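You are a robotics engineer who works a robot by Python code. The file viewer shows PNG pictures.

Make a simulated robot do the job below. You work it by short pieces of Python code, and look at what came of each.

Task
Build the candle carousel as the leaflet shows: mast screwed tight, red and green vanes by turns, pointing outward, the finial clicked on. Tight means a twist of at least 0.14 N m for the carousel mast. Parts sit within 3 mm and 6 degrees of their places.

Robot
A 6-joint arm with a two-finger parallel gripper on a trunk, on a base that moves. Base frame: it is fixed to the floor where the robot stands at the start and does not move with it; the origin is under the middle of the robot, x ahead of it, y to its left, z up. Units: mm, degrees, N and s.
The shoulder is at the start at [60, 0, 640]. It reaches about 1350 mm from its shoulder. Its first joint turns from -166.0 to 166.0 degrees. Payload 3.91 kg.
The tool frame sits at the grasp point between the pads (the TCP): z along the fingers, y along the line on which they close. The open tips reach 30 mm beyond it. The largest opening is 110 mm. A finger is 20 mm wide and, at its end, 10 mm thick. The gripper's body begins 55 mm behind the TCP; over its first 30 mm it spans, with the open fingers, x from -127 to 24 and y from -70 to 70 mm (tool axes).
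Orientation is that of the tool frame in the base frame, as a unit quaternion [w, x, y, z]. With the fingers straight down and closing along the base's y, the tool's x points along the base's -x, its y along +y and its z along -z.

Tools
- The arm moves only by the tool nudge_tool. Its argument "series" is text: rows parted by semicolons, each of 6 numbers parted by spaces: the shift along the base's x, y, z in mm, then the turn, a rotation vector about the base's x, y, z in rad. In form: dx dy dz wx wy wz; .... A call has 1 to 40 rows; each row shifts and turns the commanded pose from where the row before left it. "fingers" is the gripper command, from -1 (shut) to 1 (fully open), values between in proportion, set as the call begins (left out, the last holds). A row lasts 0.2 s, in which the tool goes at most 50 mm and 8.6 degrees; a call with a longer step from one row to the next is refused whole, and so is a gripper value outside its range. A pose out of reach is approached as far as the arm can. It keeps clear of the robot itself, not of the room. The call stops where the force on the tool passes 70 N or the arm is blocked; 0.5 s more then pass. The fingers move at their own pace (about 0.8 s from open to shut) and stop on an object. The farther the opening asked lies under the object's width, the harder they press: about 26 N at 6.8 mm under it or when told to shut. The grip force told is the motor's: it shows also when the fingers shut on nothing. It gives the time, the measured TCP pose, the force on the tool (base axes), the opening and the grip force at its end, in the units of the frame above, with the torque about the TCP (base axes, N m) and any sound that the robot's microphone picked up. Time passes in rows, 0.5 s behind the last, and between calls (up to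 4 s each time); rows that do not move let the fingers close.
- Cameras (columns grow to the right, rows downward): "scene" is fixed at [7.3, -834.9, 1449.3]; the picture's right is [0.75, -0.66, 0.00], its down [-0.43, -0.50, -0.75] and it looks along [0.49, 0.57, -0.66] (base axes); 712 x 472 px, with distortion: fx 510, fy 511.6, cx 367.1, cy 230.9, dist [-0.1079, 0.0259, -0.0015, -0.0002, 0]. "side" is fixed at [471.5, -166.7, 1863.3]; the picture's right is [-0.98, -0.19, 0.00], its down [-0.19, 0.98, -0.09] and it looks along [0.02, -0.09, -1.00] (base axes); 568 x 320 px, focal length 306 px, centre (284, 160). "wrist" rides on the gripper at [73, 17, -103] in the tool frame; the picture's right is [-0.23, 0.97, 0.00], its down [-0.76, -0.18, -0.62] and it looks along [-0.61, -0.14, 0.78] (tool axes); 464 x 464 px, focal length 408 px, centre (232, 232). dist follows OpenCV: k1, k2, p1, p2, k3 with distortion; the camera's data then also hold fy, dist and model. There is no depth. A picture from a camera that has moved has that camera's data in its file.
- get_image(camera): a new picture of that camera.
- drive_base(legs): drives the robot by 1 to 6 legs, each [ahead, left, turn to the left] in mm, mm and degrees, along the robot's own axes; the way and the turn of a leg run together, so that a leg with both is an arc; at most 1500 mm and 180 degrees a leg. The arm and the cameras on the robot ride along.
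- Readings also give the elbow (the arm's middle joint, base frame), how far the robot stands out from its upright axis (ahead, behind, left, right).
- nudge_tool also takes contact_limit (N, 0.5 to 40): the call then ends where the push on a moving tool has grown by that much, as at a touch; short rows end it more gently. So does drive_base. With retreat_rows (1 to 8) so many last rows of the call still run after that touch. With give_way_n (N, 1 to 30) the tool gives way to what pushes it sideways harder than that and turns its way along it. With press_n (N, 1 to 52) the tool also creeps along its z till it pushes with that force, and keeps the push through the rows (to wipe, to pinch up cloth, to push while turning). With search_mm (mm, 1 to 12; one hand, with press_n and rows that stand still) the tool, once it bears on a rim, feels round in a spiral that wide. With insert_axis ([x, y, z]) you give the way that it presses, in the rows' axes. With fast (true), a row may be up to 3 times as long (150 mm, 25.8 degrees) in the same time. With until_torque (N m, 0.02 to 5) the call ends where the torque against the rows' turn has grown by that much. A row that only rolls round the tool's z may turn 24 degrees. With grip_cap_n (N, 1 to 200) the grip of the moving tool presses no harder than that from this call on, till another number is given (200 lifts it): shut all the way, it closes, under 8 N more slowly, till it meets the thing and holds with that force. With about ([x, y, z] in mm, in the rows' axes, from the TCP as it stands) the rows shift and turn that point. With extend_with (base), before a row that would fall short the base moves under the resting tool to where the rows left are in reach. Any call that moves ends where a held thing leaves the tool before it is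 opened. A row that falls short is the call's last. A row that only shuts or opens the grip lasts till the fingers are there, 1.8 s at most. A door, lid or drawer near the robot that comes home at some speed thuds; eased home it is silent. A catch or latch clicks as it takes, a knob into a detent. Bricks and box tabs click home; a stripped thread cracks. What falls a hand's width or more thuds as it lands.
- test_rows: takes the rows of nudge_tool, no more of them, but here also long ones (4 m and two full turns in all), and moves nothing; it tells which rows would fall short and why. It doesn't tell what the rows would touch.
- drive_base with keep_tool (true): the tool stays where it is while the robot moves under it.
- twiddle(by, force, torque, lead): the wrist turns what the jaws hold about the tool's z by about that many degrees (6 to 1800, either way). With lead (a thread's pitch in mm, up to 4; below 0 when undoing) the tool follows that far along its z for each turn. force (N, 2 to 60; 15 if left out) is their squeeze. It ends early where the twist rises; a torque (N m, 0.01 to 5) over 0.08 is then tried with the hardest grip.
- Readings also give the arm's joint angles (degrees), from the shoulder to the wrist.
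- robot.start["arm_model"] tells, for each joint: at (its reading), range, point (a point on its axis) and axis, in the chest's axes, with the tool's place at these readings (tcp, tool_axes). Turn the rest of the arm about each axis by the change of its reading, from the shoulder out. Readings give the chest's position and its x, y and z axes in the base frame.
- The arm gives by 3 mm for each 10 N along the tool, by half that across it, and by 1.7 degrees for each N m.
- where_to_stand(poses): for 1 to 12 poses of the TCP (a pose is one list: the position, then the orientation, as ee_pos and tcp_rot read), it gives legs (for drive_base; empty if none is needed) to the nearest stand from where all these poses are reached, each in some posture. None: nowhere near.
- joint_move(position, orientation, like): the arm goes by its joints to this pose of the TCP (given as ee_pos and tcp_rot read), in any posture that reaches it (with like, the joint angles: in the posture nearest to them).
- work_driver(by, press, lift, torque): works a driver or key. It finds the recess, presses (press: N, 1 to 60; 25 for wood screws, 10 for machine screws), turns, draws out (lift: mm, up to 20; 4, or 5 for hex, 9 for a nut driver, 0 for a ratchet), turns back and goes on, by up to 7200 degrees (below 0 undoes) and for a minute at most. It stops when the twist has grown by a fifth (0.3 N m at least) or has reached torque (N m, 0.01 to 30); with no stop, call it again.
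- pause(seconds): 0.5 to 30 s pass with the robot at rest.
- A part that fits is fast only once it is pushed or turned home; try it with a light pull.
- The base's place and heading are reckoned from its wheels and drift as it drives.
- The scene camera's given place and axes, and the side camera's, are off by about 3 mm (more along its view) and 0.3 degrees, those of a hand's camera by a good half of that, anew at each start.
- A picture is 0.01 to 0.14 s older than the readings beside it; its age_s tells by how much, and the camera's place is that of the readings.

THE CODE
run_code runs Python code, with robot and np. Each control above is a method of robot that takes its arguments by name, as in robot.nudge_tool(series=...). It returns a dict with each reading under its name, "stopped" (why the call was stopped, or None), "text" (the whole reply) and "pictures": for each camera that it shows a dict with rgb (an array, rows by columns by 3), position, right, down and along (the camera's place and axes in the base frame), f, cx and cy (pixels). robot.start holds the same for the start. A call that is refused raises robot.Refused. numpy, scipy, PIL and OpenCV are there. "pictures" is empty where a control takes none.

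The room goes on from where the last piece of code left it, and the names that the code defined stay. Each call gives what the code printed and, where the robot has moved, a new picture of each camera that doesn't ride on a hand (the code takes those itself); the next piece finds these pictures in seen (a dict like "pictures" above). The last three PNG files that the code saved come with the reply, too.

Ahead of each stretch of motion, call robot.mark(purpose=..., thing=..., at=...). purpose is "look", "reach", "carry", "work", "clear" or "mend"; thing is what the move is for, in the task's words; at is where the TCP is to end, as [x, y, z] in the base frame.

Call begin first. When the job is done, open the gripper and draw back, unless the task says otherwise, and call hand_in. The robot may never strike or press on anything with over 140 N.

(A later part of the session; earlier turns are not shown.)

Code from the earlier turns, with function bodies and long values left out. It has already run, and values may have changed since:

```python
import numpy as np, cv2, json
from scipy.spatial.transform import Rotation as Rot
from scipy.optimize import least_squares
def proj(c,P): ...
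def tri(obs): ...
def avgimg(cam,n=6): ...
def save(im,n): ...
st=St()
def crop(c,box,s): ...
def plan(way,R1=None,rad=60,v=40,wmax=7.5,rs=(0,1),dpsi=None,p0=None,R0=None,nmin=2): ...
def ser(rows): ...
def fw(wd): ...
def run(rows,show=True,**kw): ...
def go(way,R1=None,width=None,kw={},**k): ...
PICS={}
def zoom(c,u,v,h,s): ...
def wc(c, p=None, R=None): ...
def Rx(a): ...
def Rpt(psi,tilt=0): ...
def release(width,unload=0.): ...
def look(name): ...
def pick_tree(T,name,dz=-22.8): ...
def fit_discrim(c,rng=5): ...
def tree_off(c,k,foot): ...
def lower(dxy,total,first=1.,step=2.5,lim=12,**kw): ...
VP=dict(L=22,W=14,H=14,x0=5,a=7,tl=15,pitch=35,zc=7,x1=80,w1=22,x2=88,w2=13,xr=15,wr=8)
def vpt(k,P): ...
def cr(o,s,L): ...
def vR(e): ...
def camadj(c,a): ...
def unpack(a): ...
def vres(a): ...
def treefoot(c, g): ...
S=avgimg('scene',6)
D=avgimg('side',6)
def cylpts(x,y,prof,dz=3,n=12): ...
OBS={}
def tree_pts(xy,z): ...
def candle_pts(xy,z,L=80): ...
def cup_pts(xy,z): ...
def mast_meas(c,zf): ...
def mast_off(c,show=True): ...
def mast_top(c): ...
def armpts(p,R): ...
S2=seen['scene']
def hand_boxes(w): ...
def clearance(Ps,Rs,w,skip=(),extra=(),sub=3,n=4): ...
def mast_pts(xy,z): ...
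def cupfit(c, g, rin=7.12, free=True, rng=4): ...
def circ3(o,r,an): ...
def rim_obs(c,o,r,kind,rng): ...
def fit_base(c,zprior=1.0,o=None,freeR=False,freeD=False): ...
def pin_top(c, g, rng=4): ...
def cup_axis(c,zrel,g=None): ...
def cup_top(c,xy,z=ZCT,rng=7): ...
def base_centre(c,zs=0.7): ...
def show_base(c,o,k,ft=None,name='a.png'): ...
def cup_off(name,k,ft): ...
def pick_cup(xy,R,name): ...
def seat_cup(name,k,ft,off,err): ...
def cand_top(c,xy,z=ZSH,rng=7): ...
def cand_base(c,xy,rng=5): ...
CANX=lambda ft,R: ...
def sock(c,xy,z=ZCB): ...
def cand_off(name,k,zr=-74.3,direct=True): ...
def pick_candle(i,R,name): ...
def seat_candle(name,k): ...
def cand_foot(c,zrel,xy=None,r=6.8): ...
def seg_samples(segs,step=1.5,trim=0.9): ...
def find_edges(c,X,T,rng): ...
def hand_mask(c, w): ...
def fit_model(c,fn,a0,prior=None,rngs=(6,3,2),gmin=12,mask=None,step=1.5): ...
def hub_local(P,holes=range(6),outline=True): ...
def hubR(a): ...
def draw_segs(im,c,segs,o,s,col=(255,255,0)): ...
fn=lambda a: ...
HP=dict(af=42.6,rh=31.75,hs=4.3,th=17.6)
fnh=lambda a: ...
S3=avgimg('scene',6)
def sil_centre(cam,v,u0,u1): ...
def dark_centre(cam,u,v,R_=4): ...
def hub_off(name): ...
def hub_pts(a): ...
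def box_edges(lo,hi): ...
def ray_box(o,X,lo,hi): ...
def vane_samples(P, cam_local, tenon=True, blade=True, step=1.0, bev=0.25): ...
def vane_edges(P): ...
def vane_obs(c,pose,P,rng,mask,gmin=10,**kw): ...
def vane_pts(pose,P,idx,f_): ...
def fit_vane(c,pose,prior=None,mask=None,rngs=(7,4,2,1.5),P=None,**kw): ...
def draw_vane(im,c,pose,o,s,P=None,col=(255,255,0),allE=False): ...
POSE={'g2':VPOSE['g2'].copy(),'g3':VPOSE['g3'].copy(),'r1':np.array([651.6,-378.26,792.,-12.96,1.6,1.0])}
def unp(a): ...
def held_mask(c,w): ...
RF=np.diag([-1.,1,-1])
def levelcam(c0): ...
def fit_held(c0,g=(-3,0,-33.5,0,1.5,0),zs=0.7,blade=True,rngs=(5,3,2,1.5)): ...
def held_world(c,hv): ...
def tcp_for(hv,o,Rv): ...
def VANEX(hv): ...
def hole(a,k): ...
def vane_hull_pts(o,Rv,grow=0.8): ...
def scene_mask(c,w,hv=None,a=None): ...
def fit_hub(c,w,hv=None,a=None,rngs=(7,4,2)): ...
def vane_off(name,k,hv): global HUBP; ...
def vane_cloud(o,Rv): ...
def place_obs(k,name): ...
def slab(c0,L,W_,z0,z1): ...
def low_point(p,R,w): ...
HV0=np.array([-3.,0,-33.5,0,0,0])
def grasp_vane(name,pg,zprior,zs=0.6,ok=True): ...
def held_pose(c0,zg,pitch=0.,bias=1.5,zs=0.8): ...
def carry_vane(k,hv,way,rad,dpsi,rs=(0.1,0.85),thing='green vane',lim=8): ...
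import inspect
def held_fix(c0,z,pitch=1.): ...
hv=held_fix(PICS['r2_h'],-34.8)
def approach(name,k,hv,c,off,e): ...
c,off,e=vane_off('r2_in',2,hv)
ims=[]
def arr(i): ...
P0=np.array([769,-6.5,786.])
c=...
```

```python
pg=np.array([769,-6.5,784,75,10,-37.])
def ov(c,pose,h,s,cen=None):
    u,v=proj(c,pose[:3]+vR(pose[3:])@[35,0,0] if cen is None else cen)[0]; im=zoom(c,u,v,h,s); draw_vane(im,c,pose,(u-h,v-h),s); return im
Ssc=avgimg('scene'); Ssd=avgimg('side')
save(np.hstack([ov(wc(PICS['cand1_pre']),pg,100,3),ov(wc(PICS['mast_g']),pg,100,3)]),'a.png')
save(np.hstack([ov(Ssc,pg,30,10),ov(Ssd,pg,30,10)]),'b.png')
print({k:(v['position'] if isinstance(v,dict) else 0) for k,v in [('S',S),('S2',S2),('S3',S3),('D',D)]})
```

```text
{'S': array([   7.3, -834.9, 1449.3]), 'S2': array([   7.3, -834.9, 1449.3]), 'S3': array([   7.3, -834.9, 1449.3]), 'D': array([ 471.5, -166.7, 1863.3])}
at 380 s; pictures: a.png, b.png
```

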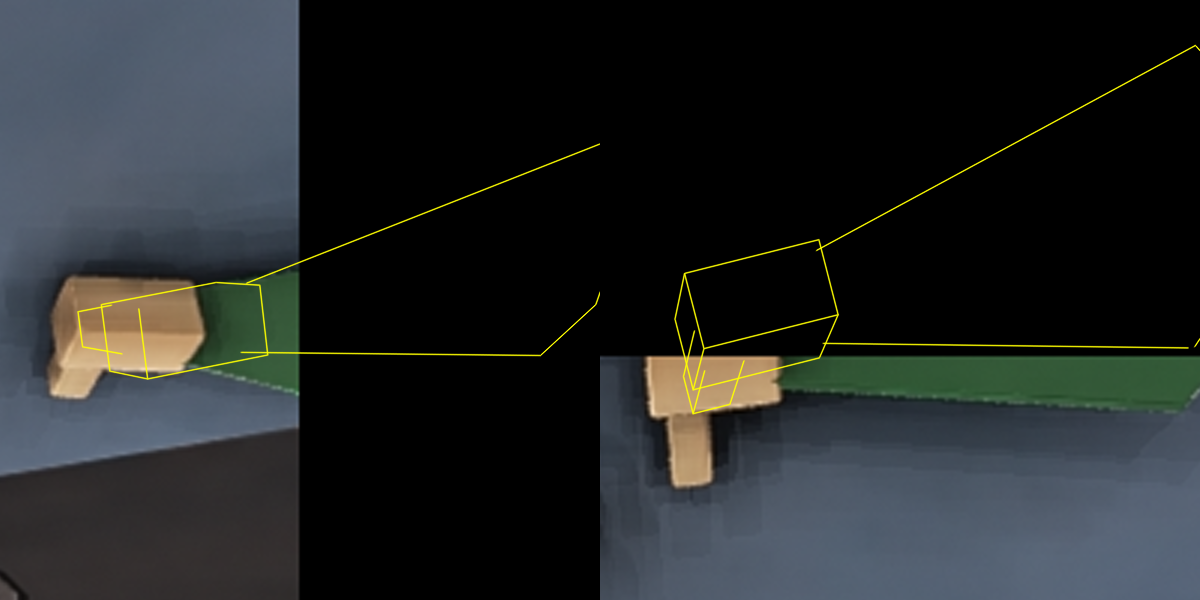

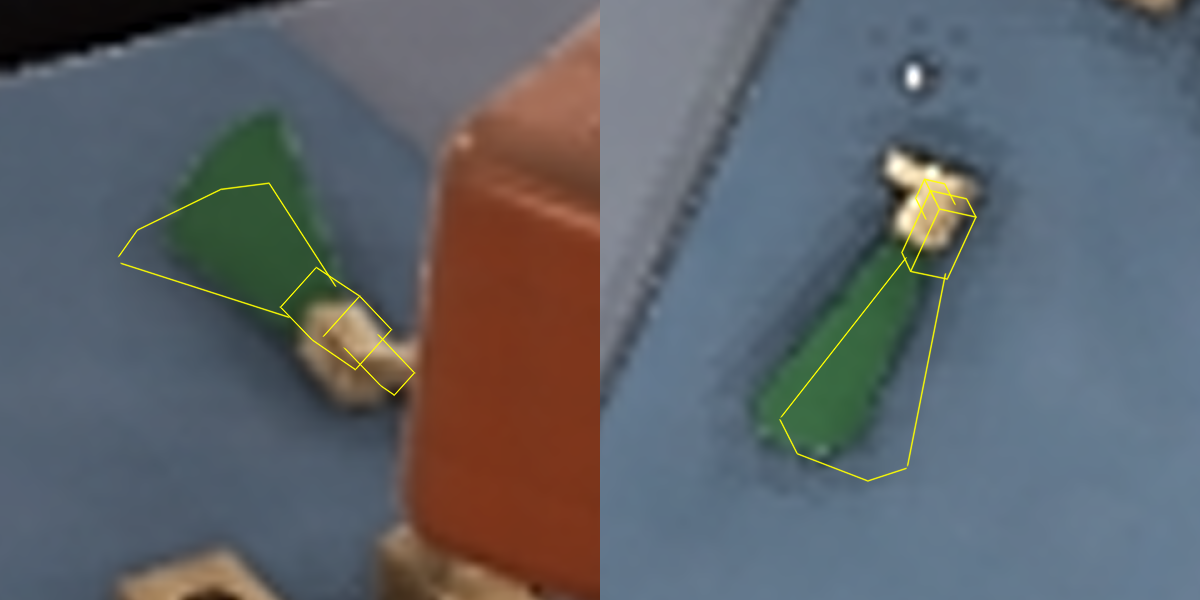

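```python
def fit_multi(cs,pose,prior=None,rngs=(10,7,4,2,1.5),**kw):
    a=np.array(pose,float)
    for rng in rngs:
        ob=[(c,)+tuple(vane_obs(c,a,VP,rng,m,**kw)) for c,m in cs]
        def f(a):
            r_=np.concatenate([((proj(c,vane_pts(a,VP,idx,f_)[0])-e)*n).sum(1)*0.5 for c,idx,f_,e,n in ob if len(idx)])
            return r_ if prior is None else np.r_[r_,prior(a)]
        s=least_squares(f,a,loss='soft_l1' if rng>2 else 'cauchy',f_scale=0.3); a=s.x
    return a,np.median(abs(s.fun))*2,len(s.fun)
ca=wc(PICS['cand1_pre']); cb=wc(PICS['mast_g'])
# rough corner picks -> initial pose
def px(c,pose,h,s,xy):
    u,v=proj(c,pose[:3]+vR(pose[3:])@[35,0,0])[0]; return np.array([u-h+(xy[0]+0.5)/s-0.5,v-h+(xy[1]+0.5)/s-0.5])
save(np.hstack([zoom(ca,415,228,45,7),zoom(cb,295,25,45,7)]),'a.png')
```

```text
at 380 s; pictures: a.png
```

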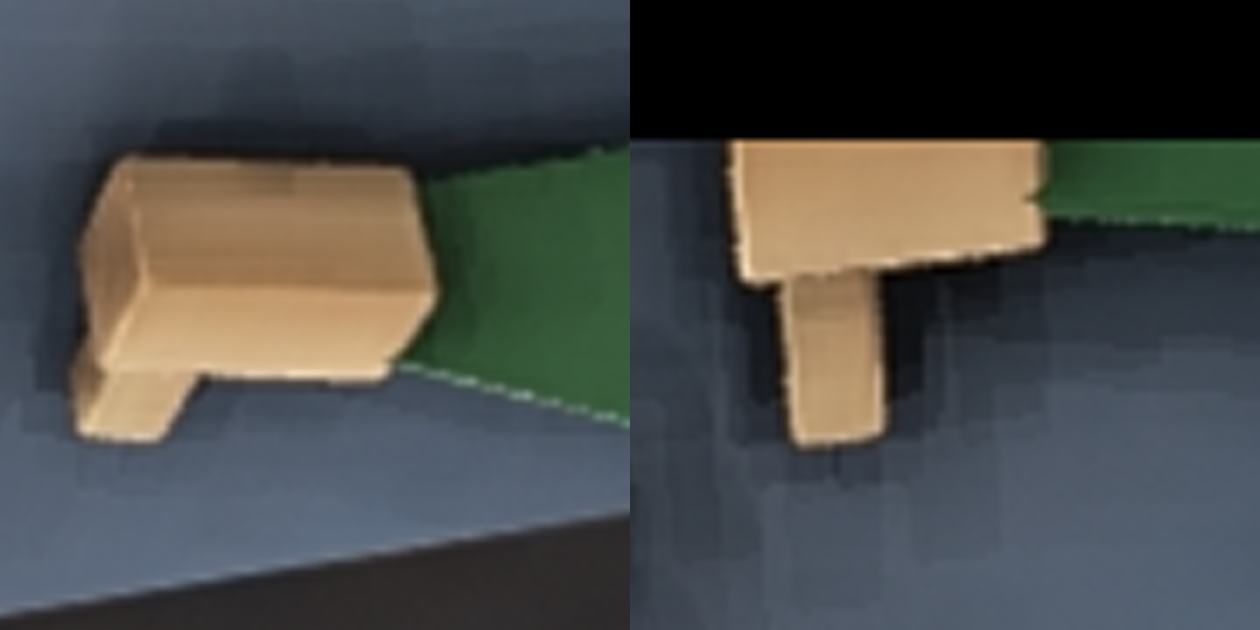

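```python
x0,L_,W_,H_,a_,tl=[VP[k] for k in ('x0','L','W','H','a','tl')]
A=[((125,158),(-x0,W_/2,H_)),((410,168),(L_-x0,W_/2,H_)),((437,292),(L_-x0,-W_/2,H_)),((147,283),(-x0,-W_/2,H_)),((103,365),(-x0,-W_/2,0)),((387,380),(L_-x0,-W_/2,0)),((80,248),(-x0,W_/2,0)),((80,437),(-a_/2,-a_/2,-tl)),((160,440),(a_/2,-a_/2,-tl))]
B=[((115,283),(-x0,-W_/2,0)),((415,245),(L_-x0,-W_/2,0)),((165,446),(-a_/2,-a_/2,-tl)),((256,438),(a_/2,-a_/2,-tl))]
uA=(np.array([x[0] for x in A])+0.5)/7-0.5+[370,183]; uB=(np.array([x[0] for x in B])+0.5)/7-0.5+[250,-20]
XA=np.array([x[1] for x in A]); XB=np.array([x[1] for x in B])
f=lambda a:np.r_[(proj(ca,XA@vR(a[3:]).T+a[:3])-uA).ravel(),(proj(cb,XB@vR(a[3:]).T+a[:3])-uB).ravel()]
s=least_squares(f,[772,-10,780,70,0,-80]); print(s.x,np.abs(s.fun).max())
a,res,n=fit_multi([(ca,None),(cb,None),(wc(PICS['cand1_at']),None),(wc(PICS['mast_at']),None)],s.x,rngs=(4,2,1.5)); print(a,res,n)
pg1=a
save(np.hstack([ov(ca,a,100,3),ov(cb,a,100,3)]),'a.png')
save(np.hstack([ov(Ssc,a,30,10),ov(Ssd,a,30,10)]),'b.png')
Rv=vR(a[3:]); 
for e_ in vane_edges(VP):
    pass
Vx=np.array([e_[0] for e_ in vane_edges(VP)]+[e_[1] for e_ in vane_edges(VP)]); Z=(Vx@Rv.T+a[:3])[:,2]
for i in np.argsort(Z)[:30:3]: print(Vx[i],Z[i])
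```

```text
[775.61 -14.71 776.95  71.14  -5.16 -77.29] 0.795913773926344
[776.15 -14.99 775.94  71.22  -6.84 -76.79] 0.682921277693405 577
[ -3.8    3.8  -15.73] 768.2512602320562
[-6.8   6.75  0.  ] 768.6146158353744
[  3.8    3.8  -15.73] 769.1558444994839
[87.54 21.49 16.37] 769.3105812960358
[87.54 20.66 18.19] 770.5245017949233
[17.63  6.75  0.  ] 771.5231529768221
[-6.8   6.75 13.59] 771.6981697897897
[17.5   6.98  9.76] 773.4993196814607
[17.63  6.75 13.59] 774.6067069312376
[ -3.8   -3.8  -15.73] 775.5928654712126
at 380 s; pictures: a.png, b.png
```

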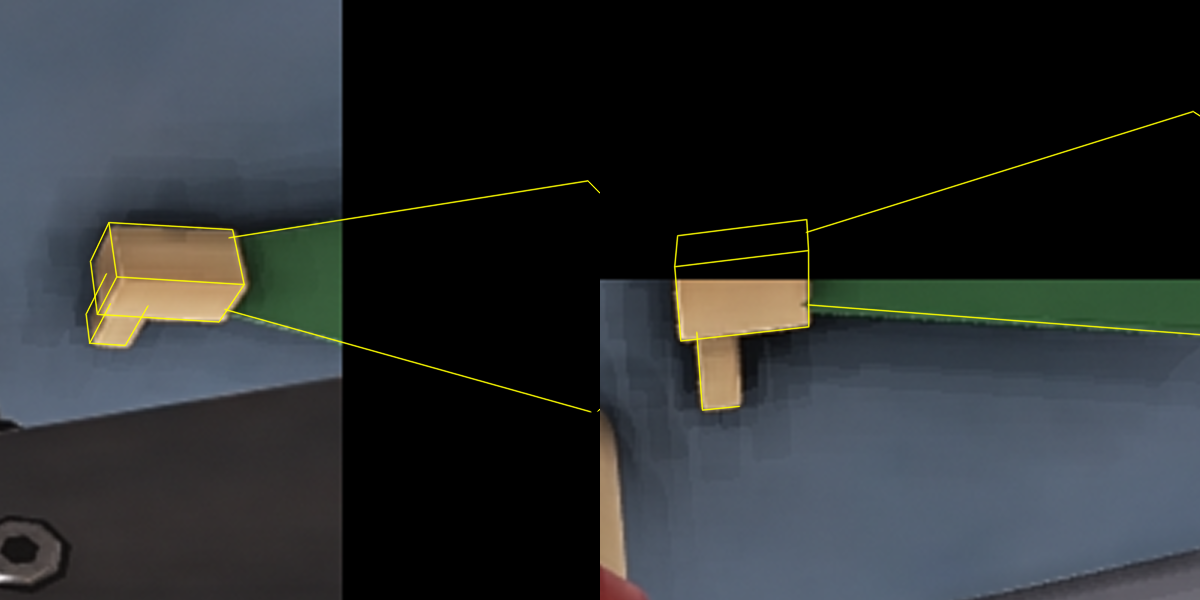

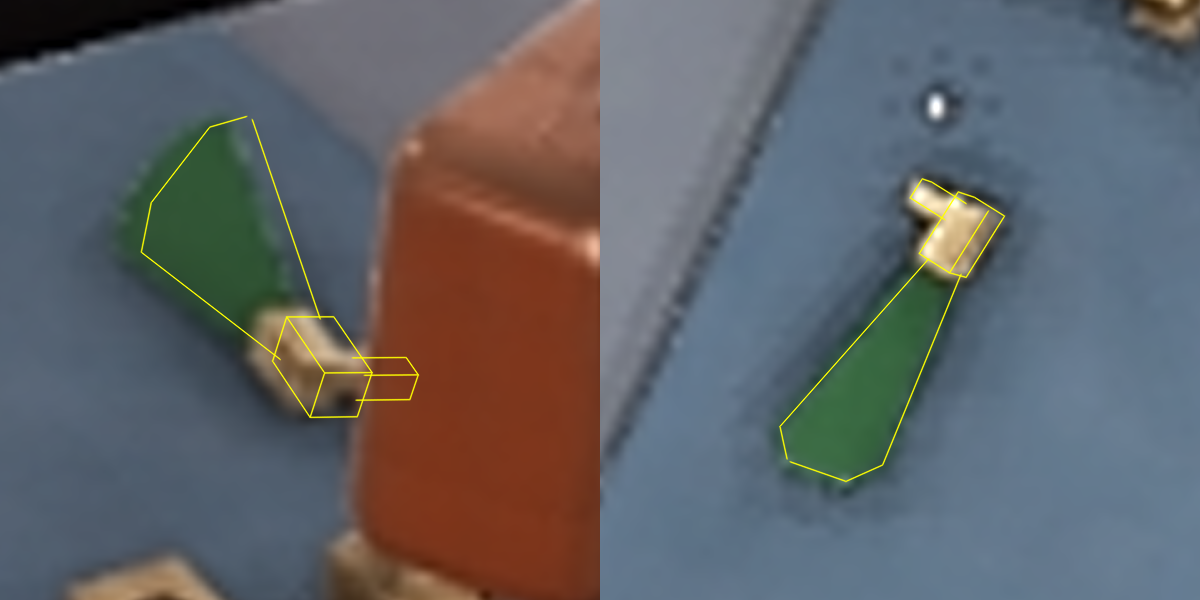

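```python
from scipy.spatial import ConvexHull
Vx=np.unique(Vx.round(3),axis=0); hull=ConvexHull(Vx); com=np.array([33,0,5.9])
seenn=[]
for eq,sx in zip(hull.equations,hull.simplices):
    n=eq[:3]; hgt=-(n@com+eq[3]); q=com+n*hgt
    T_=Vx[sx]; w=np.linalg.lstsq(np.vstack([T_.T,np.ones(3)]),np.r_[q,1],rcond=None)[0]
    if (w>-0.05).all():
        up=-n; print('pitch %.1f roll %.1f com h %.1f origin h %.1f'%(-np.degrees(np.arcsin(up[0])),np.degrees(np.arctan2(up[1],up[2])),hgt,-eq[3]),w.round(2),T_.round(1).tolist())
pg1=np.array([775.9,-14.9,777.0,71.2,-6.5,-77.])
Rv=vR(pg1[3:]); Wd=lambda X:np.array(X)@Rv.T+pg1[:3]
Tt=Wd([3.8,3.8,-15.73]); Mp=Wd([87.54,21.49,16.37]); Mm=Wd([87.54,-21.49,-1.0]); ax=(Mp-Tt)/np.linalg.norm(Mp-Tt)
print(Tt,Mp,Mm)
for t in (0,10,20,30,35,40,45,50):
    Q=Rot.from_rotvec(ax*np.radians(t)).as_matrix(); m=Q@(Mm-Tt)+Tt; o=Q@(pg1[:3]-Tt)+Tt
    print(t,m,o,Rot.from_matrix(Q@Rv).as_euler('ZYX',degrees=True),(Q@(Wd(com)-Tt)+Tt)[2])
print(HP)
print('chair',tri([(Ssc,(292,80)),(Ssd,(197,297))]) if 0 else '')
save(np.hstack([zoom(Ssc,370,100,100,3),zoom(Ssd,150,230,100,3)]),'a.png')
```

```text
pitch -6.7 roll -78.1 com h 12.4 origin h 7.3 [0.2 0.4 0.4] [[-3.8, 3.8, -15.7], [-6.8, 6.7, 0.0], [87.5, 21.5, 16.4]]
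pitch -8.9 roll 90.0 com h 12.8 origin h 7.7 [0.4  0.46 0.14] [[87.5, -21.5, -1.0], [-6.8, -6.7, 13.6], [-6.8, -6.7, 0.0]]
pitch -8.9 roll -90.0 com h 12.8 origin h 7.7 [-0.05  0.65  0.4 ] [[-6.8, 6.7, 13.6], [-6.8, 6.7, 0.0], [87.5, 21.5, 16.4]]
pitch 5.2 roll 155.5 com h 8.4 origin h 16.7 [0.19 0.8  0.02] [[96.9, 11.3, 14.0], [17.6, -6.7, 13.6], [96.9, -12.2, 3.2]]
pitch 4.3 roll 159.5 com h 8.4 origin h 16.4 [0.19 0.8  0.01] [[96.9, 11.3, 14.0], [17.6, -6.7, 13.6], [87.5, 20.7, 18.2]]
pitch 11.0 roll -34.7 com h 14.0 origin h 15.5 [0.24 0.65 0.11] [[96.9, 12.2, 12.1], [3.8, 3.8, -15.7], [87.5, 21.5, 16.4]]
pitch 13.2 roll -24.5 com h 14.0 origin h 16.3 [0.3  0.05 0.65] [[96.9, 12.2, 12.1], [96.9, -11.3, 1.4], [3.8, 3.8, -15.7]]
pitch -79.2 roll 0.0 com h 40.2 origin h 6.7 [0.1  0.42 0.48] [[-3.8, 3.8, -15.7], [-6.8, 6.7, 0.0], [-6.8, -6.7, 0.0]]
pitch -90.0 roll 0.0 com h 39.8 origin h 6.8 [0.43 0.07 0.5 ] [[-6.8, 6.7, 13.6], [-6.8, 6.7, 0.0], [-6.8, -6.7, 0.0]]
[791.08 -15.21 770.24] [784.88  75.98 769.76] [808.67  63.35 807.49]
0 [808.67  63.35 807.49] [775.9 -14.9 777. ] [ 71.2  -6.5 -77. ] 782.0543857696958
10 [814.85  63.74 802.95] [777.3  -14.79 779.52] [ 70.42  -2.57 -67.77] 783.2336013993508
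20 [820.15  64.07 797.4 ] [779.12 -14.66 781.76] [ 70.27   1.43 -58.61] 784.0126109423538
30 [824.4   64.33 791.01] [781.3  -14.5  783.66] [ 70.77   5.41 -49.41] 784.3677445879383
35 [826.1   64.43 787.56] [782.5  -14.41 784.45] [ 71.26   7.35 -44.78] 784.3824711038786
40 [827.49  64.5  783.98] [783.77 -14.32 785.14] [ 71.91   9.25 -40.1 ] 784.2882117799898
45 [828.56  64.56 780.29] [785.09 -14.23 785.71] [ 72.72  11.09 -35.38] 784.0856839866419
50 [829.31  64.59 776.52] [786.46 -14.13 786.17] [ 73.69  12.86 -30.6 ] 783.776429082632
{'af': 42.6, 'rh': 31.75, 'hs': 4.3, 'th': 17.6}
chair
at 380 s; pictures: a.png
```

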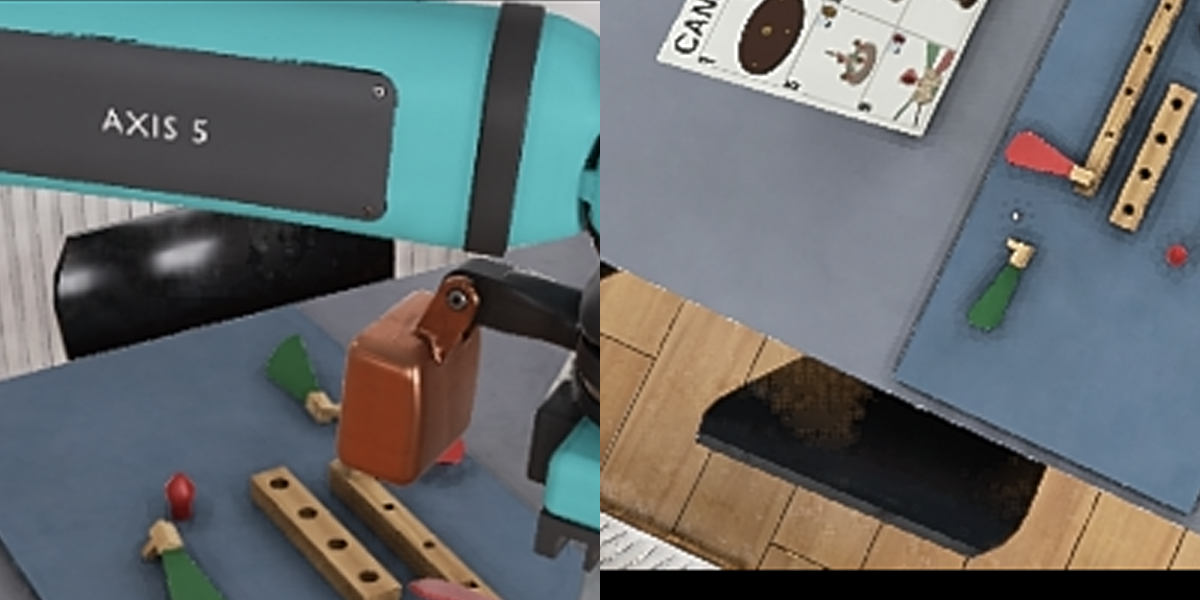

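```python
R=Rpt(71.5,0); yv=np.array([-np.sin(np.radians(71.5)),np.cos(np.radians(71.5)),0]); xv=np.array([np.cos(np.radians(71.5)),np.sin(np.radians(71.5)),0])
tg=Mm+17*yv-2*xv+[0,0,30+20]
p=st.cp+[0,0,2]
OBS['g1']=vane_cloud(pg1[:3],vR(pg1[3:]))
way=[p+[0,0,75],np.r_[p[:2]+0.35*(tg[:2]-p[:2]),1090],tg+[0,0,60],tg]
rows,Ps,Rs=plan(way,R,rad=55,v=44,dpsi=-37,rs=(0.1,0.88),p0=p)
cl=clearance(Ps[3:],Rs[3:],24); print(len(rows),cl); t_=robot.test_rows(series=ser(rows))['text']; print(t_)
if cl[0][1][0]>10 and t_.startswith('every row'):
    robot.mark(purpose='clear',thing='red vane',at=(p+[0,0,60]).round().tolist())
    run([[0,0,2,0,0,0]],fingers=fw(24))
    c=look('r2_rel')
    robot.mark(purpose='reach',thing='green vane',at=(tg-[0,0,20]).round().tolist())
    run(rows)
    c=look('g1_tip0'); print(c['err'])
    im=crop(c,(0,0,464,464),2); draw_vane(im,c,pg1,(0,0),2); save(im,'a.png')
```

```text
21 [('g1', (21.7, 5, 18)), ('v2', (59.4, 4, 0)), ('v3', (67.2, 4, 0)), ('hub', (72.9, 4, 0))]
every row is in reach
t 380.7 p [ 469.8 -529.4 1031.5] psi 108.39 z [-0.0122, 0.031, -0.9994] F [-0.1, 0.8, 0.1] T [-0.01, 0.0, 0.02] w 23.7 gf 0.1 stop None | cmd-p [-0.28 -1.01 -0.54] J [52.5, 7.5, 0.0, 85.5, 0.6, 88.7, -161.0]
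    ["joints allow a turn about the tool's z of: [330.0, -10.0]"]
r2_rel tcp [ 468.89 -529.08 1031.15] est-cmd [-0.63  1.33  0.2 ]
t 386.1 p [791.7  67.1 859.4] psi 71.70 z [-0.0007, 0.0044, -1.0] F [-0.1, -0.5, -0.3] T [-0.01, 0.02, 0.03] w 23.7 gf 0.2 stop None | cmd-p [ 0.22 -0.26 -1.91] J [-5.1, 14.9, 0.0, 93.9, 0.2, 71.0, -66.7]
    ["joints allow a turn about the tool's z of: [230.0, -100.0]"]
g1_tip0 tcp [791.63  66.23 859.22] est-cmd [-0.29 -0.62  1.73]
[-0.29 -0.62  1.73]
at 386 s; pictures: scene, side, a.png
```

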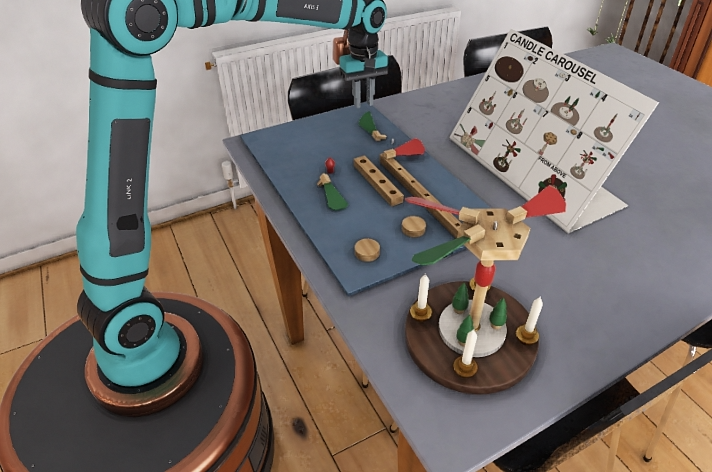

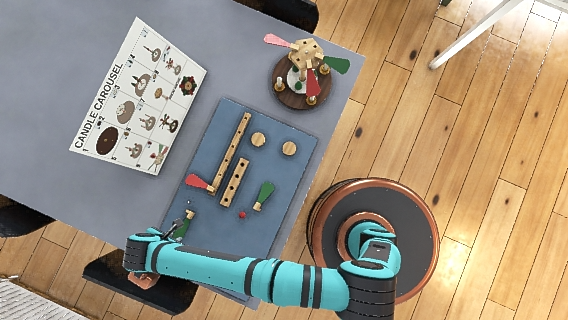

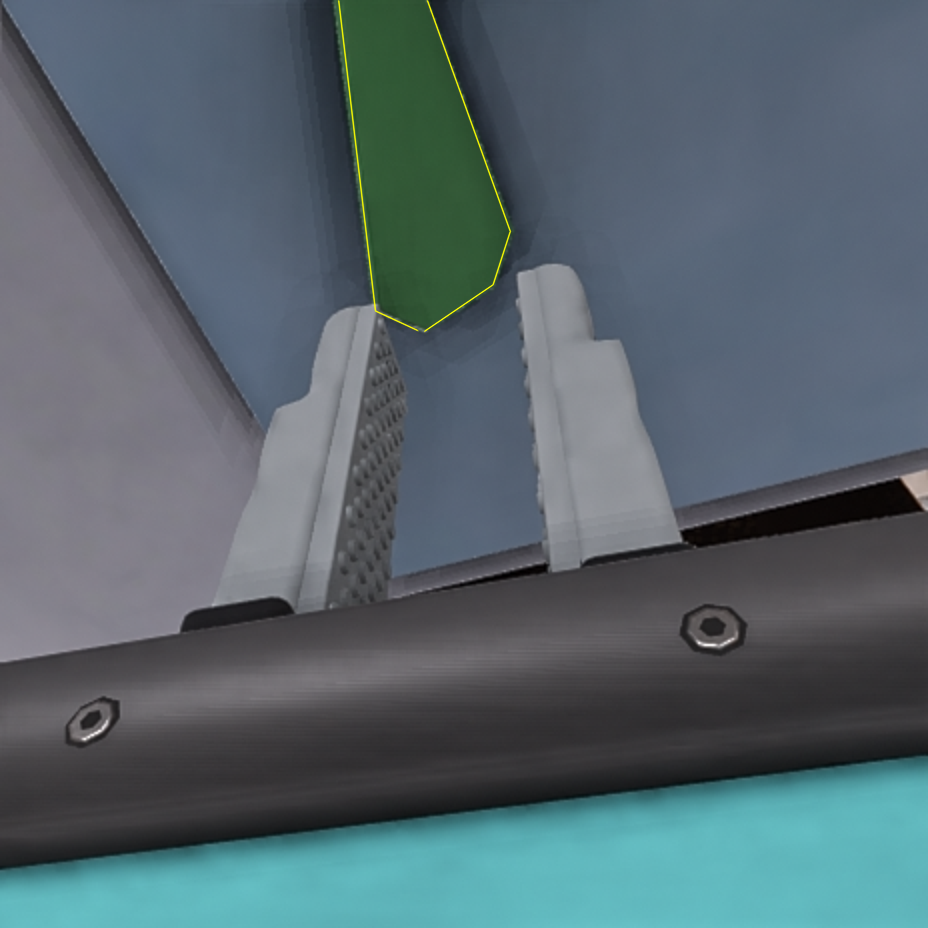

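```python
offs=17.5*yv-2*xv+[0,0,30]
pts=[Mm+offs+[0,0,12],Mm+offs+[0,0,6],Mm+offs+[0,0,1]]
for t in (5,10,15,20,25,30,35,39,43):
    Q=Rot.from_rotvec(ax*np.radians(t)).as_matrix(); m=Q@(Mm-Tt)+Tt; pts.append(m+offs+yv*t/43*1.0)
rows=np.c_[np.diff(np.array([st.cp]+pts),axis=0),np.zeros((len(pts),3))]; print(rows[:,:3],pts[-1])
robot.mark(purpose='work',thing='green vane',at=pts[-1].round().tolist())
r=run(rows,contact_limit=5)
c=look('g1_tip1')
Q=Rot.from_rotvec(ax*np.radians(46)).as_matrix(); pg1b=np.r_[Q@(pg1[:3]-Tt)+Tt,Rot.from_matrix(Q@Rv).as_euler('ZYX',degrees=True)]; print(pg1b)
im=crop(c,(0,0,464,464),2); draw_vane(im,c,pg1b,(0,0),2); save(im,'a.png')
```

```text
[[-0.47  0.16 -8.  ]
 [ 0.    0.   -6.  ]
 [ 0.    0.   -5.  ]
 [ 3.08  0.24 -3.14]
 [ 2.88  0.23 -2.41]
 [ 2.66  0.21 -2.66]
 [ 2.42  0.19 -2.89]
 [ 2.16  0.17 -3.1 ]
 [ 1.88  0.16 -3.29]
 [ 1.59  0.13 -3.45]
 [ 1.05  0.09 -2.86]
 [ 0.85  0.08 -2.93]] [809.99  68.51 811.77]
t 389.1 p [810.7  68.5 813.1] psi 71.70 z [-0.0019, 0.006, -1.0] F [-0.1, -0.2, -0.4] T [0.0, -0.02, 0.04] w 23.7 gf 0.0 stop None | cmd-p [-0.71  0.01 -1.33] J [-5.2, 18.0, 0.0, 94.6, 0.2, 67.2, -66.6]
    ["joints allow a turn about the tool's z of: [230.0, -100.0]"]
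g1_tip1 tcp [810.23  68.71 812.38] est-cmd [0.24 0.2  0.61]
[785.36 -14.21 785.81  72.9   11.45 -34.43]
at 389 s; pictures: scene, side, a.png
```

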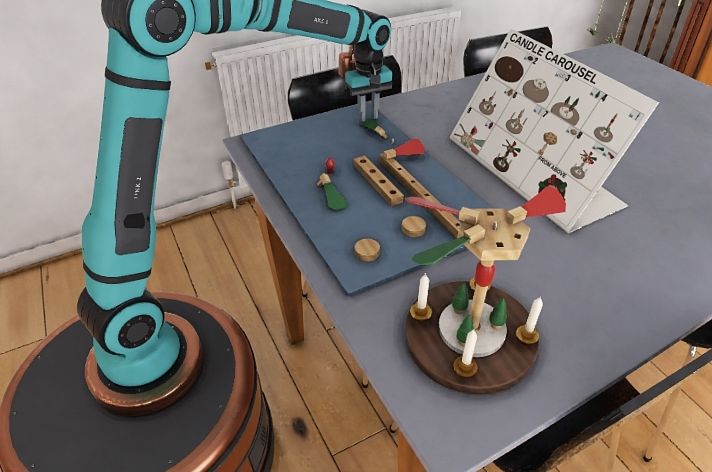

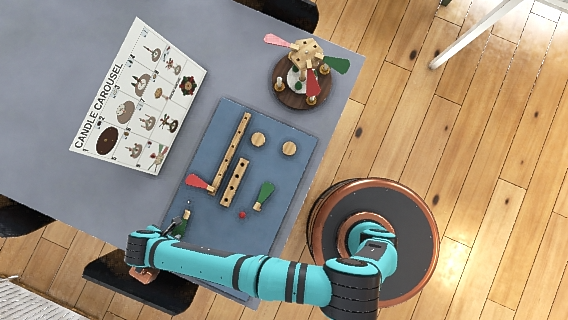

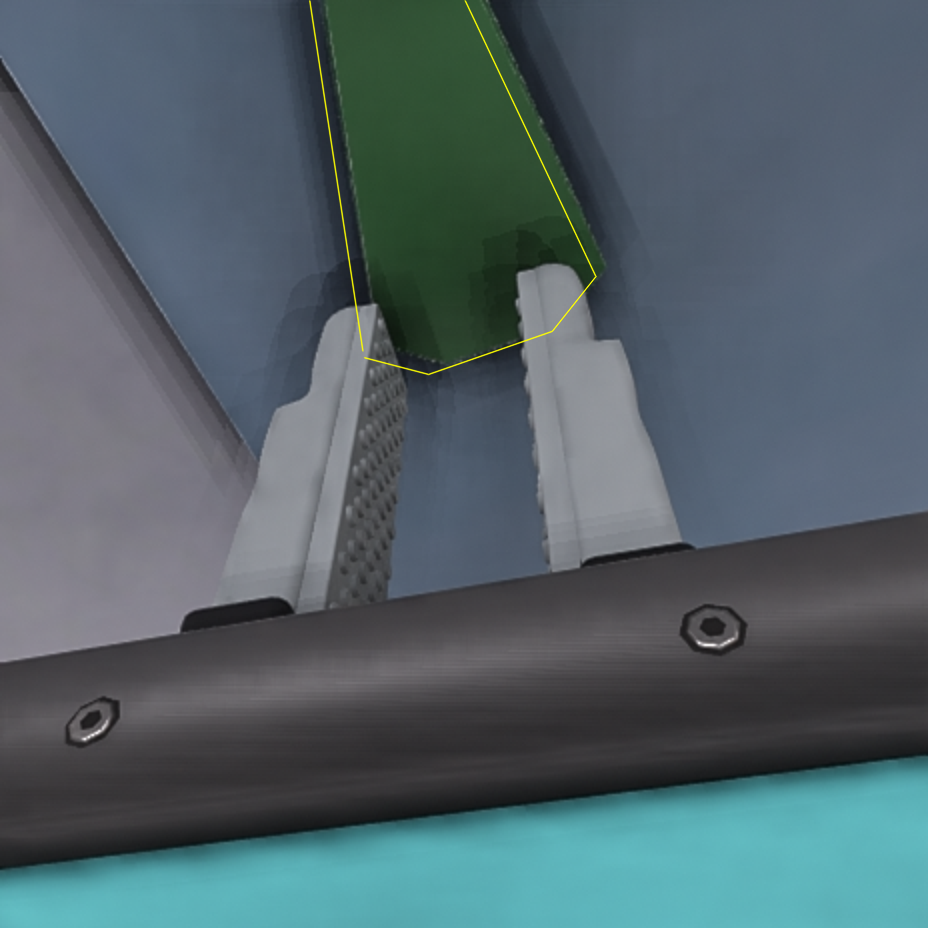

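```python
def lowz(a,Vs): return (np.array(Vs)@vR(a[3:]).T+a[:3])[:,2]
sup=[[3.8,3.8,-15.7],[87.5,21.5,16.4]]
a,info=fit_vane(c,pg1b,prior=lambda a:np.r_[(lowz(a,sup)-770)/0.5*.3],mask=hand_mask(c,23.7),rngs=(12,8,4,2,1.5)); print(a,info,lowz(a,[[87.5,-21.5,-1],[96.9,12.2,12.1],[96.9,-11.3,1.4]]))
im=crop(c,(100,0,364,264),3); draw_vane(im,c,a,(100,0),3); save(im,'a.png')
Ssc=avgimg('scene'); Ssd=avgimg('side')
save(np.hstack([ov(Ssc,a,30,10),ov(Ssd,a,30,10)]),'b.png')
pg=a.copy()
tg,R=tcp_for(HV0,pg[:3],vR(pg[3:])); pre=tg-30*R[:,2]
print(tg,pre,low_point(tg,R,24))
OBS['g1']=vane_cloud(pg[:3],vR(pg[3:]))
rows,Ps,Rs=plan([st.cp+[0,0,30],pre],R,rad=30,v=30,rs=(0.15,0.95))
print(len(rows),clearance(Ps[1:],Rs[1:],24),clearance([tg],[R],24,skip=['g1'])); print(robot.test_rows(series=ser(rows))['text'])
```

```text
[783.   -14.71 785.26  73.04  10.89 -37.32] {'res': 0.38, 'n': 46, 'sd': array([0.3 , 0.24, 0.51, 0.26, 0.42, 0.77])} [780.75 769.14 774.78]
[765.9   -1.16 810.85] [749.82   8.46 834.28] (np.float64(772.4383962138248), 4)
9 [('g1', (8.9, 5, 0)), ('mastpin', (52.3, 5, 8)), ('crack', (87.4, 6, 8)), ('finial', (88.3, 0, 8))] [('mastpin', (28.8, 5, 0)), ('crack', (75.0, 0, 0)), ('r3', (86.3, 5, 0)), ('finial', (86.5, 0, 0))]
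every row is in reach
at 389 s; pictures: scene, side, a.png, b.png
```

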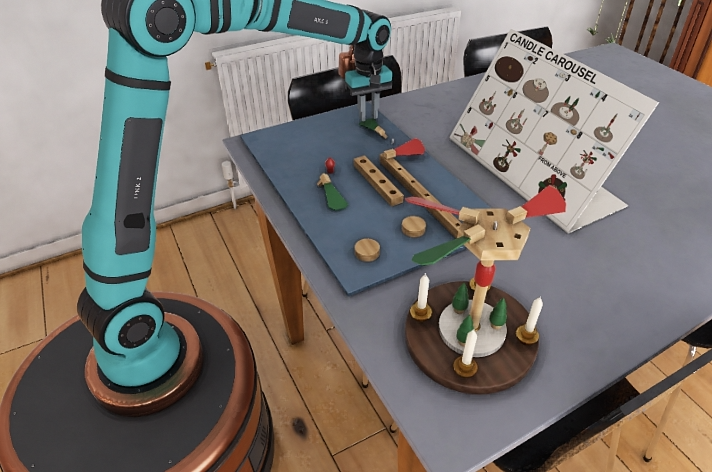

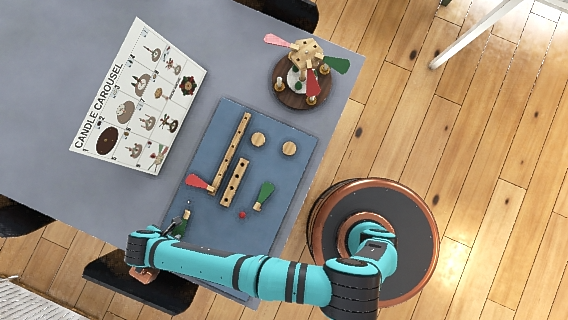

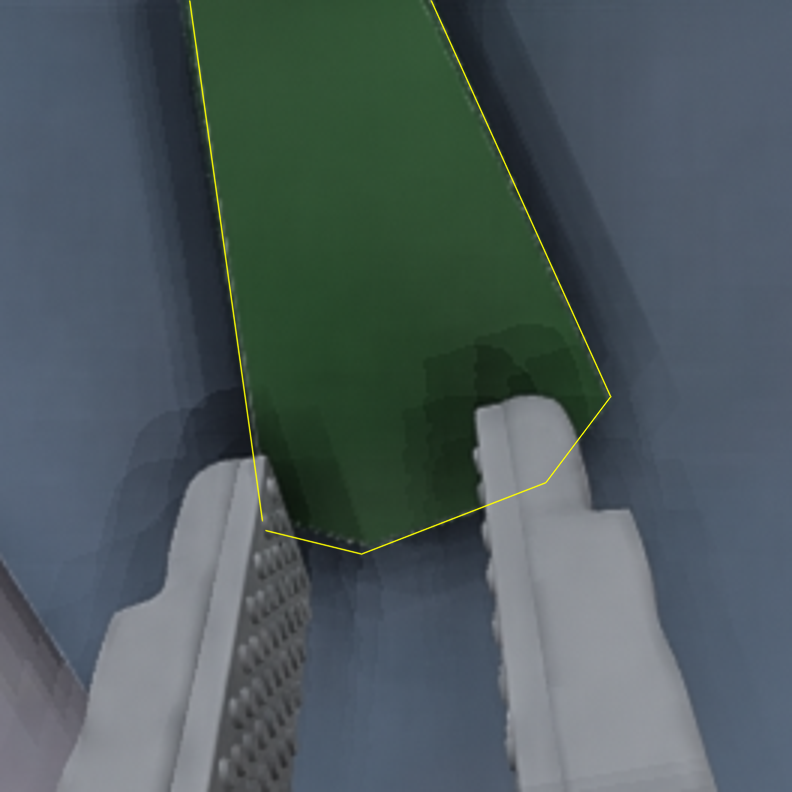

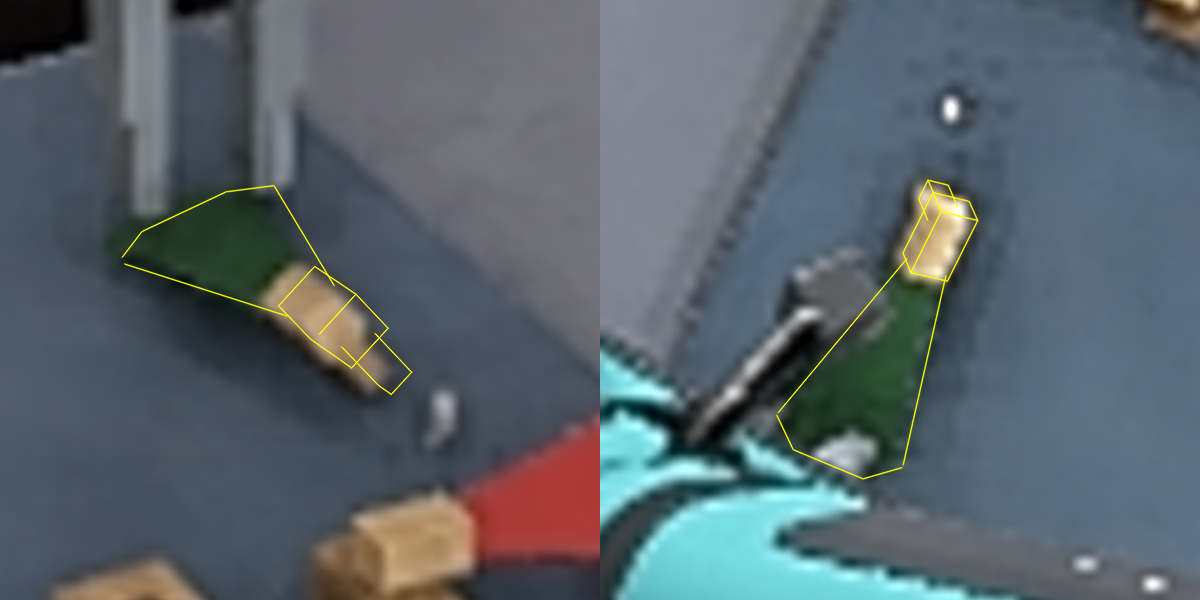

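```python
pg[5]=-35.5
tg,R=tcp_for(HV0,pg[:3],vR(pg[3:])); pre=tg-30*R[:,2]
rows,Ps,Rs=plan([st.cp+[0,0,30],pre],R,rad=30,v=30,rs=(0.15,0.95))
robot.mark(purpose='reach',thing='green vane',at=tg.round().tolist())
run(rows)
c=look('g1_pre'); print(c['err'])
a,info=fit_vane(c,pg,prior=lambda a:np.r_[(lowz(a,sup)-769.9)/0.7*.3],mask=hand_mask(c,23.7),rngs=(10,6,4,2,1.5)); print(a,info)
im=crop(c,(100,50,364,314),3); draw_vane(im,c,a,(100,50),3); save(im,'a.png')
tg,R=tcp_for(HV0,a[:3],vR(a[3:])); print(tg,low_point(tg,R,24))
```

```text
t 391.5 p [751.7   8.4 835.3] psi 80.62 z [0.5095, -0.3115, -0.8021] F [0.4, -0.2, -1.2] T [0.0, 0.01, 0.01] w 23.7 gf 0.0 stop None | cmd-p [-0.26 -0.2   0.16] J [-7.1, 4.0, 0.0, 115.1, -38.3, 37.0, -43.2]
    ["joints allow a turn about the tool's z of: [210.0, -130.0]"]
g1_pre tcp [751.12   8.54 835.3 ] est-cmd [-0.32  0.33 -0.15]
[-0.32  0.33 -0.15]
[784.79 -15.76 782.86  73.83  11.23 -36.69] {'res': 0.26, 'n': 121, 'sd': array([0.4 , 0.07, 0.41, 0.17, 0.16, 0.32])}
[767.84  -2.33 808.62] (np.float64(770.1869053267349), 4)
at 392 s; pictures: scene, side, a.png
```

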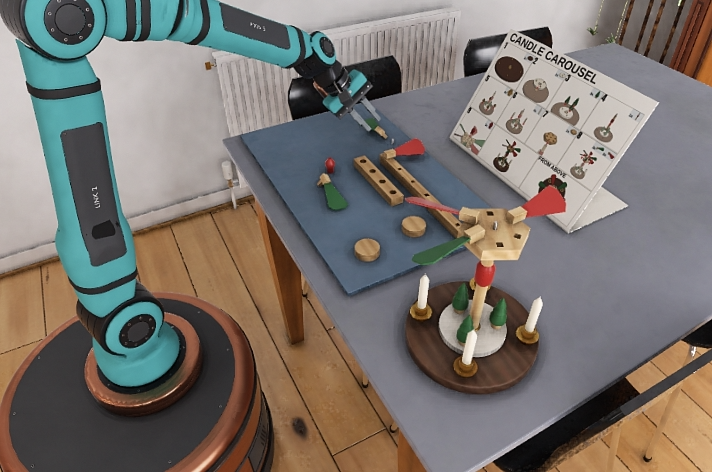

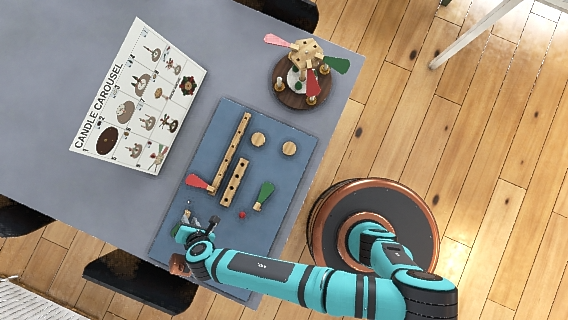

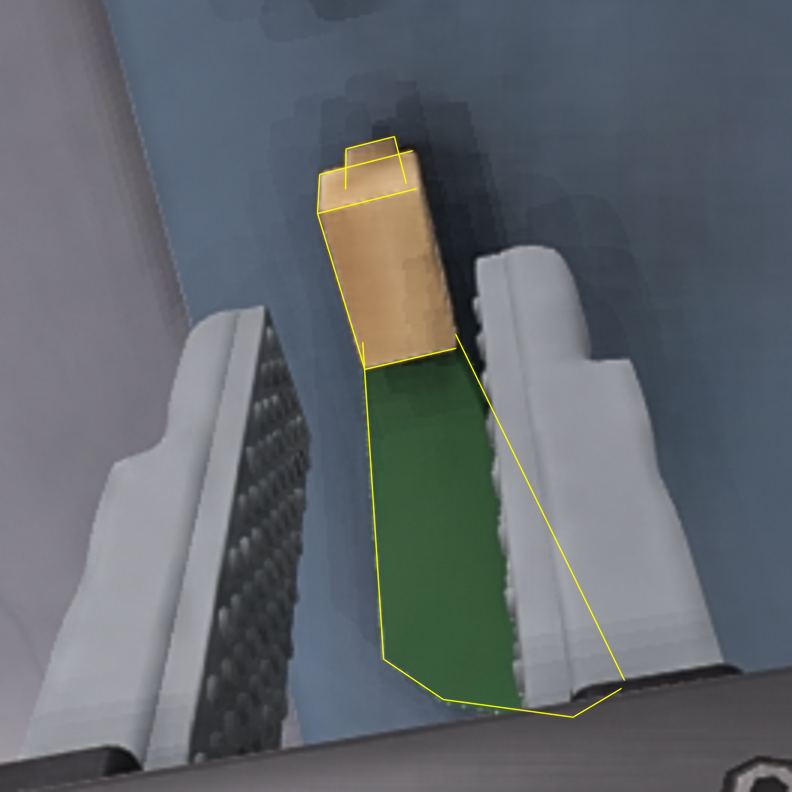

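```python
def fit_z(c,pose,z,w,rngs=(6,4,2,1.5),sa=1.5,**kw):
    a=np.array(pose,float); v=a[:3]-c['position']; a[:3]=c['position']+v*(z-c['position'][2])/v[2]; e0=a[3:].copy(); mk=hand_mask(c,w)
    full=lambda b:np.r_[b[:2],z,b[2:]]
    for rng in rngs:
        idx,f_,e,n=vane_obs(c,a,VP,rng,mk,**kw)
        f=lambda b:np.r_[((proj(c,vane_pts(full(b),VP,idx,f_)[0])-e)*n).sum(1)*0.5,(b[2:]-e0)/sa*0.3]
        s=least_squares(f,np.r_[a[:2],a[3:]],loss='soft_l1',f_scale=0.3); a=full(s.x)
    print(a,'res',round(float(np.median(abs(s.fun))*2),2),len(idx)); return a
def grasp2(name,pg,z,hv0,flat=False,blade=True):
    c=wc(PICS[name+'_pre']); c['err']=c['p']-st.cp; w_=st.r['width']
    pg=fit_z(c,pg,z,w_,blade=blade,tenon=not flat); e_=pg[3:].copy()
    if flat: e_[1:]=0
    tg,R=tcp_for(hv0,pg[:3],vR(e_)); print('low',low_point(tg,R,w_))
    go([tg-0.4*c['err']],R,v=15)
    c=look(name+'_at'); pg=fit_z(c,pg,z,w_,blade=blade,tenon=not flat)
    rel=RF@((pg[:3]-c['p'])@c['R']); print('vane in hand frame',rel,Rot.from_matrix(RF@c['R'].T@vR(pg[3:])).as_euler('ZYX',degrees=True))
    im=crop(c,(152,100,312,300),4); draw_vane(im,c,pg,(152,100),4); save(im,'a.png')
    d=rel-hv0[:3]
    if np.abs(d).max()>3: return None
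    d_=np.where(np.abs(d)>[2,1.4,1.8],d,0)*0.8
    if d_.any(): run([np.r_[c['R']@RF@d_,0,0,0]],show=False)
    run([[0]*6],fingers=-1); c=look(name+'_g')
    rel=RF@((pg[:3]-c['p'])@c['R']); print('by pick',rel)
    im=crop(c,(152,100,312,300),4); save(im,'b.png')
    return rel
rel=grasp2('g1',a,784.5,np.array([-3,0,-34.3,0,0,0]))
if rel is not None:
    held_pose(PICS['g1_g'],rel[2]); hv=held_fix(PICS['g1_g'],rel[2],0.)
```

```text
[783.22 -15.94 784.5   73.63  11.45 -36.72] res 0.34 121
low (np.float64(772.493355771212), 4)
t 392.9 p [765.7  -1.  812.1] psi 82.39 z [0.5284, -0.3216, -0.7857] F [-0.2, -0.5, -0.4] T [0.01, 0.01, 0.03] w 23.7 gf 0.0 stop None | cmd-p [ 0.33 -1.24 -1.19] J [-6.3, 6.0, 0.0, 115.7, -42.7, 33.8, -40.4]
    ["joints allow a turn about the tool's z of: [210.0, -130.0]"]
g1_at tcp [765.73  -0.49 811.7 ] est-cmd [-0.3   1.75  0.78]
[783.05 -15.53 784.5   73.89  10.64 -37.59] res 0.32 108
vane in hand frame [ -3.91   0.36 -35.36] [-0.62 -0.88 -0.95]
t 393.5 p [765.   -1.3 811.7] psi 82.16 z [0.533, -0.3159, -0.785] F [0.9, 0.2, 0.9] T [0.0, -0.05, 0.02] w 13.0 gf 26.1 stop None | cmd-p [ 1.03 -0.94 -0.79] J [-6.1, 5.9, 0.0, 115.9, -42.5, 33.3, -40.3]
    ['mean force: [-0.22, 0.57, 0.62]', "joints allow a turn about the tool's z of: [210.0, -130.0]"]
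g1_g tcp [764.7   -1.39 811.86] est-cmd [-1.33  0.85  0.94]
by pick [ -3.    -0.24 -35.72]
free z -36.36 used [ -2.09  -0.19 -37.74   0.08  -0.9   -0.52] 0.21 86
[ -3.05   0.15 -35.72   0.05  -1.11  -0.72] 0.25 85
at 394 s; pictures: scene, side, a.png, b.png
```

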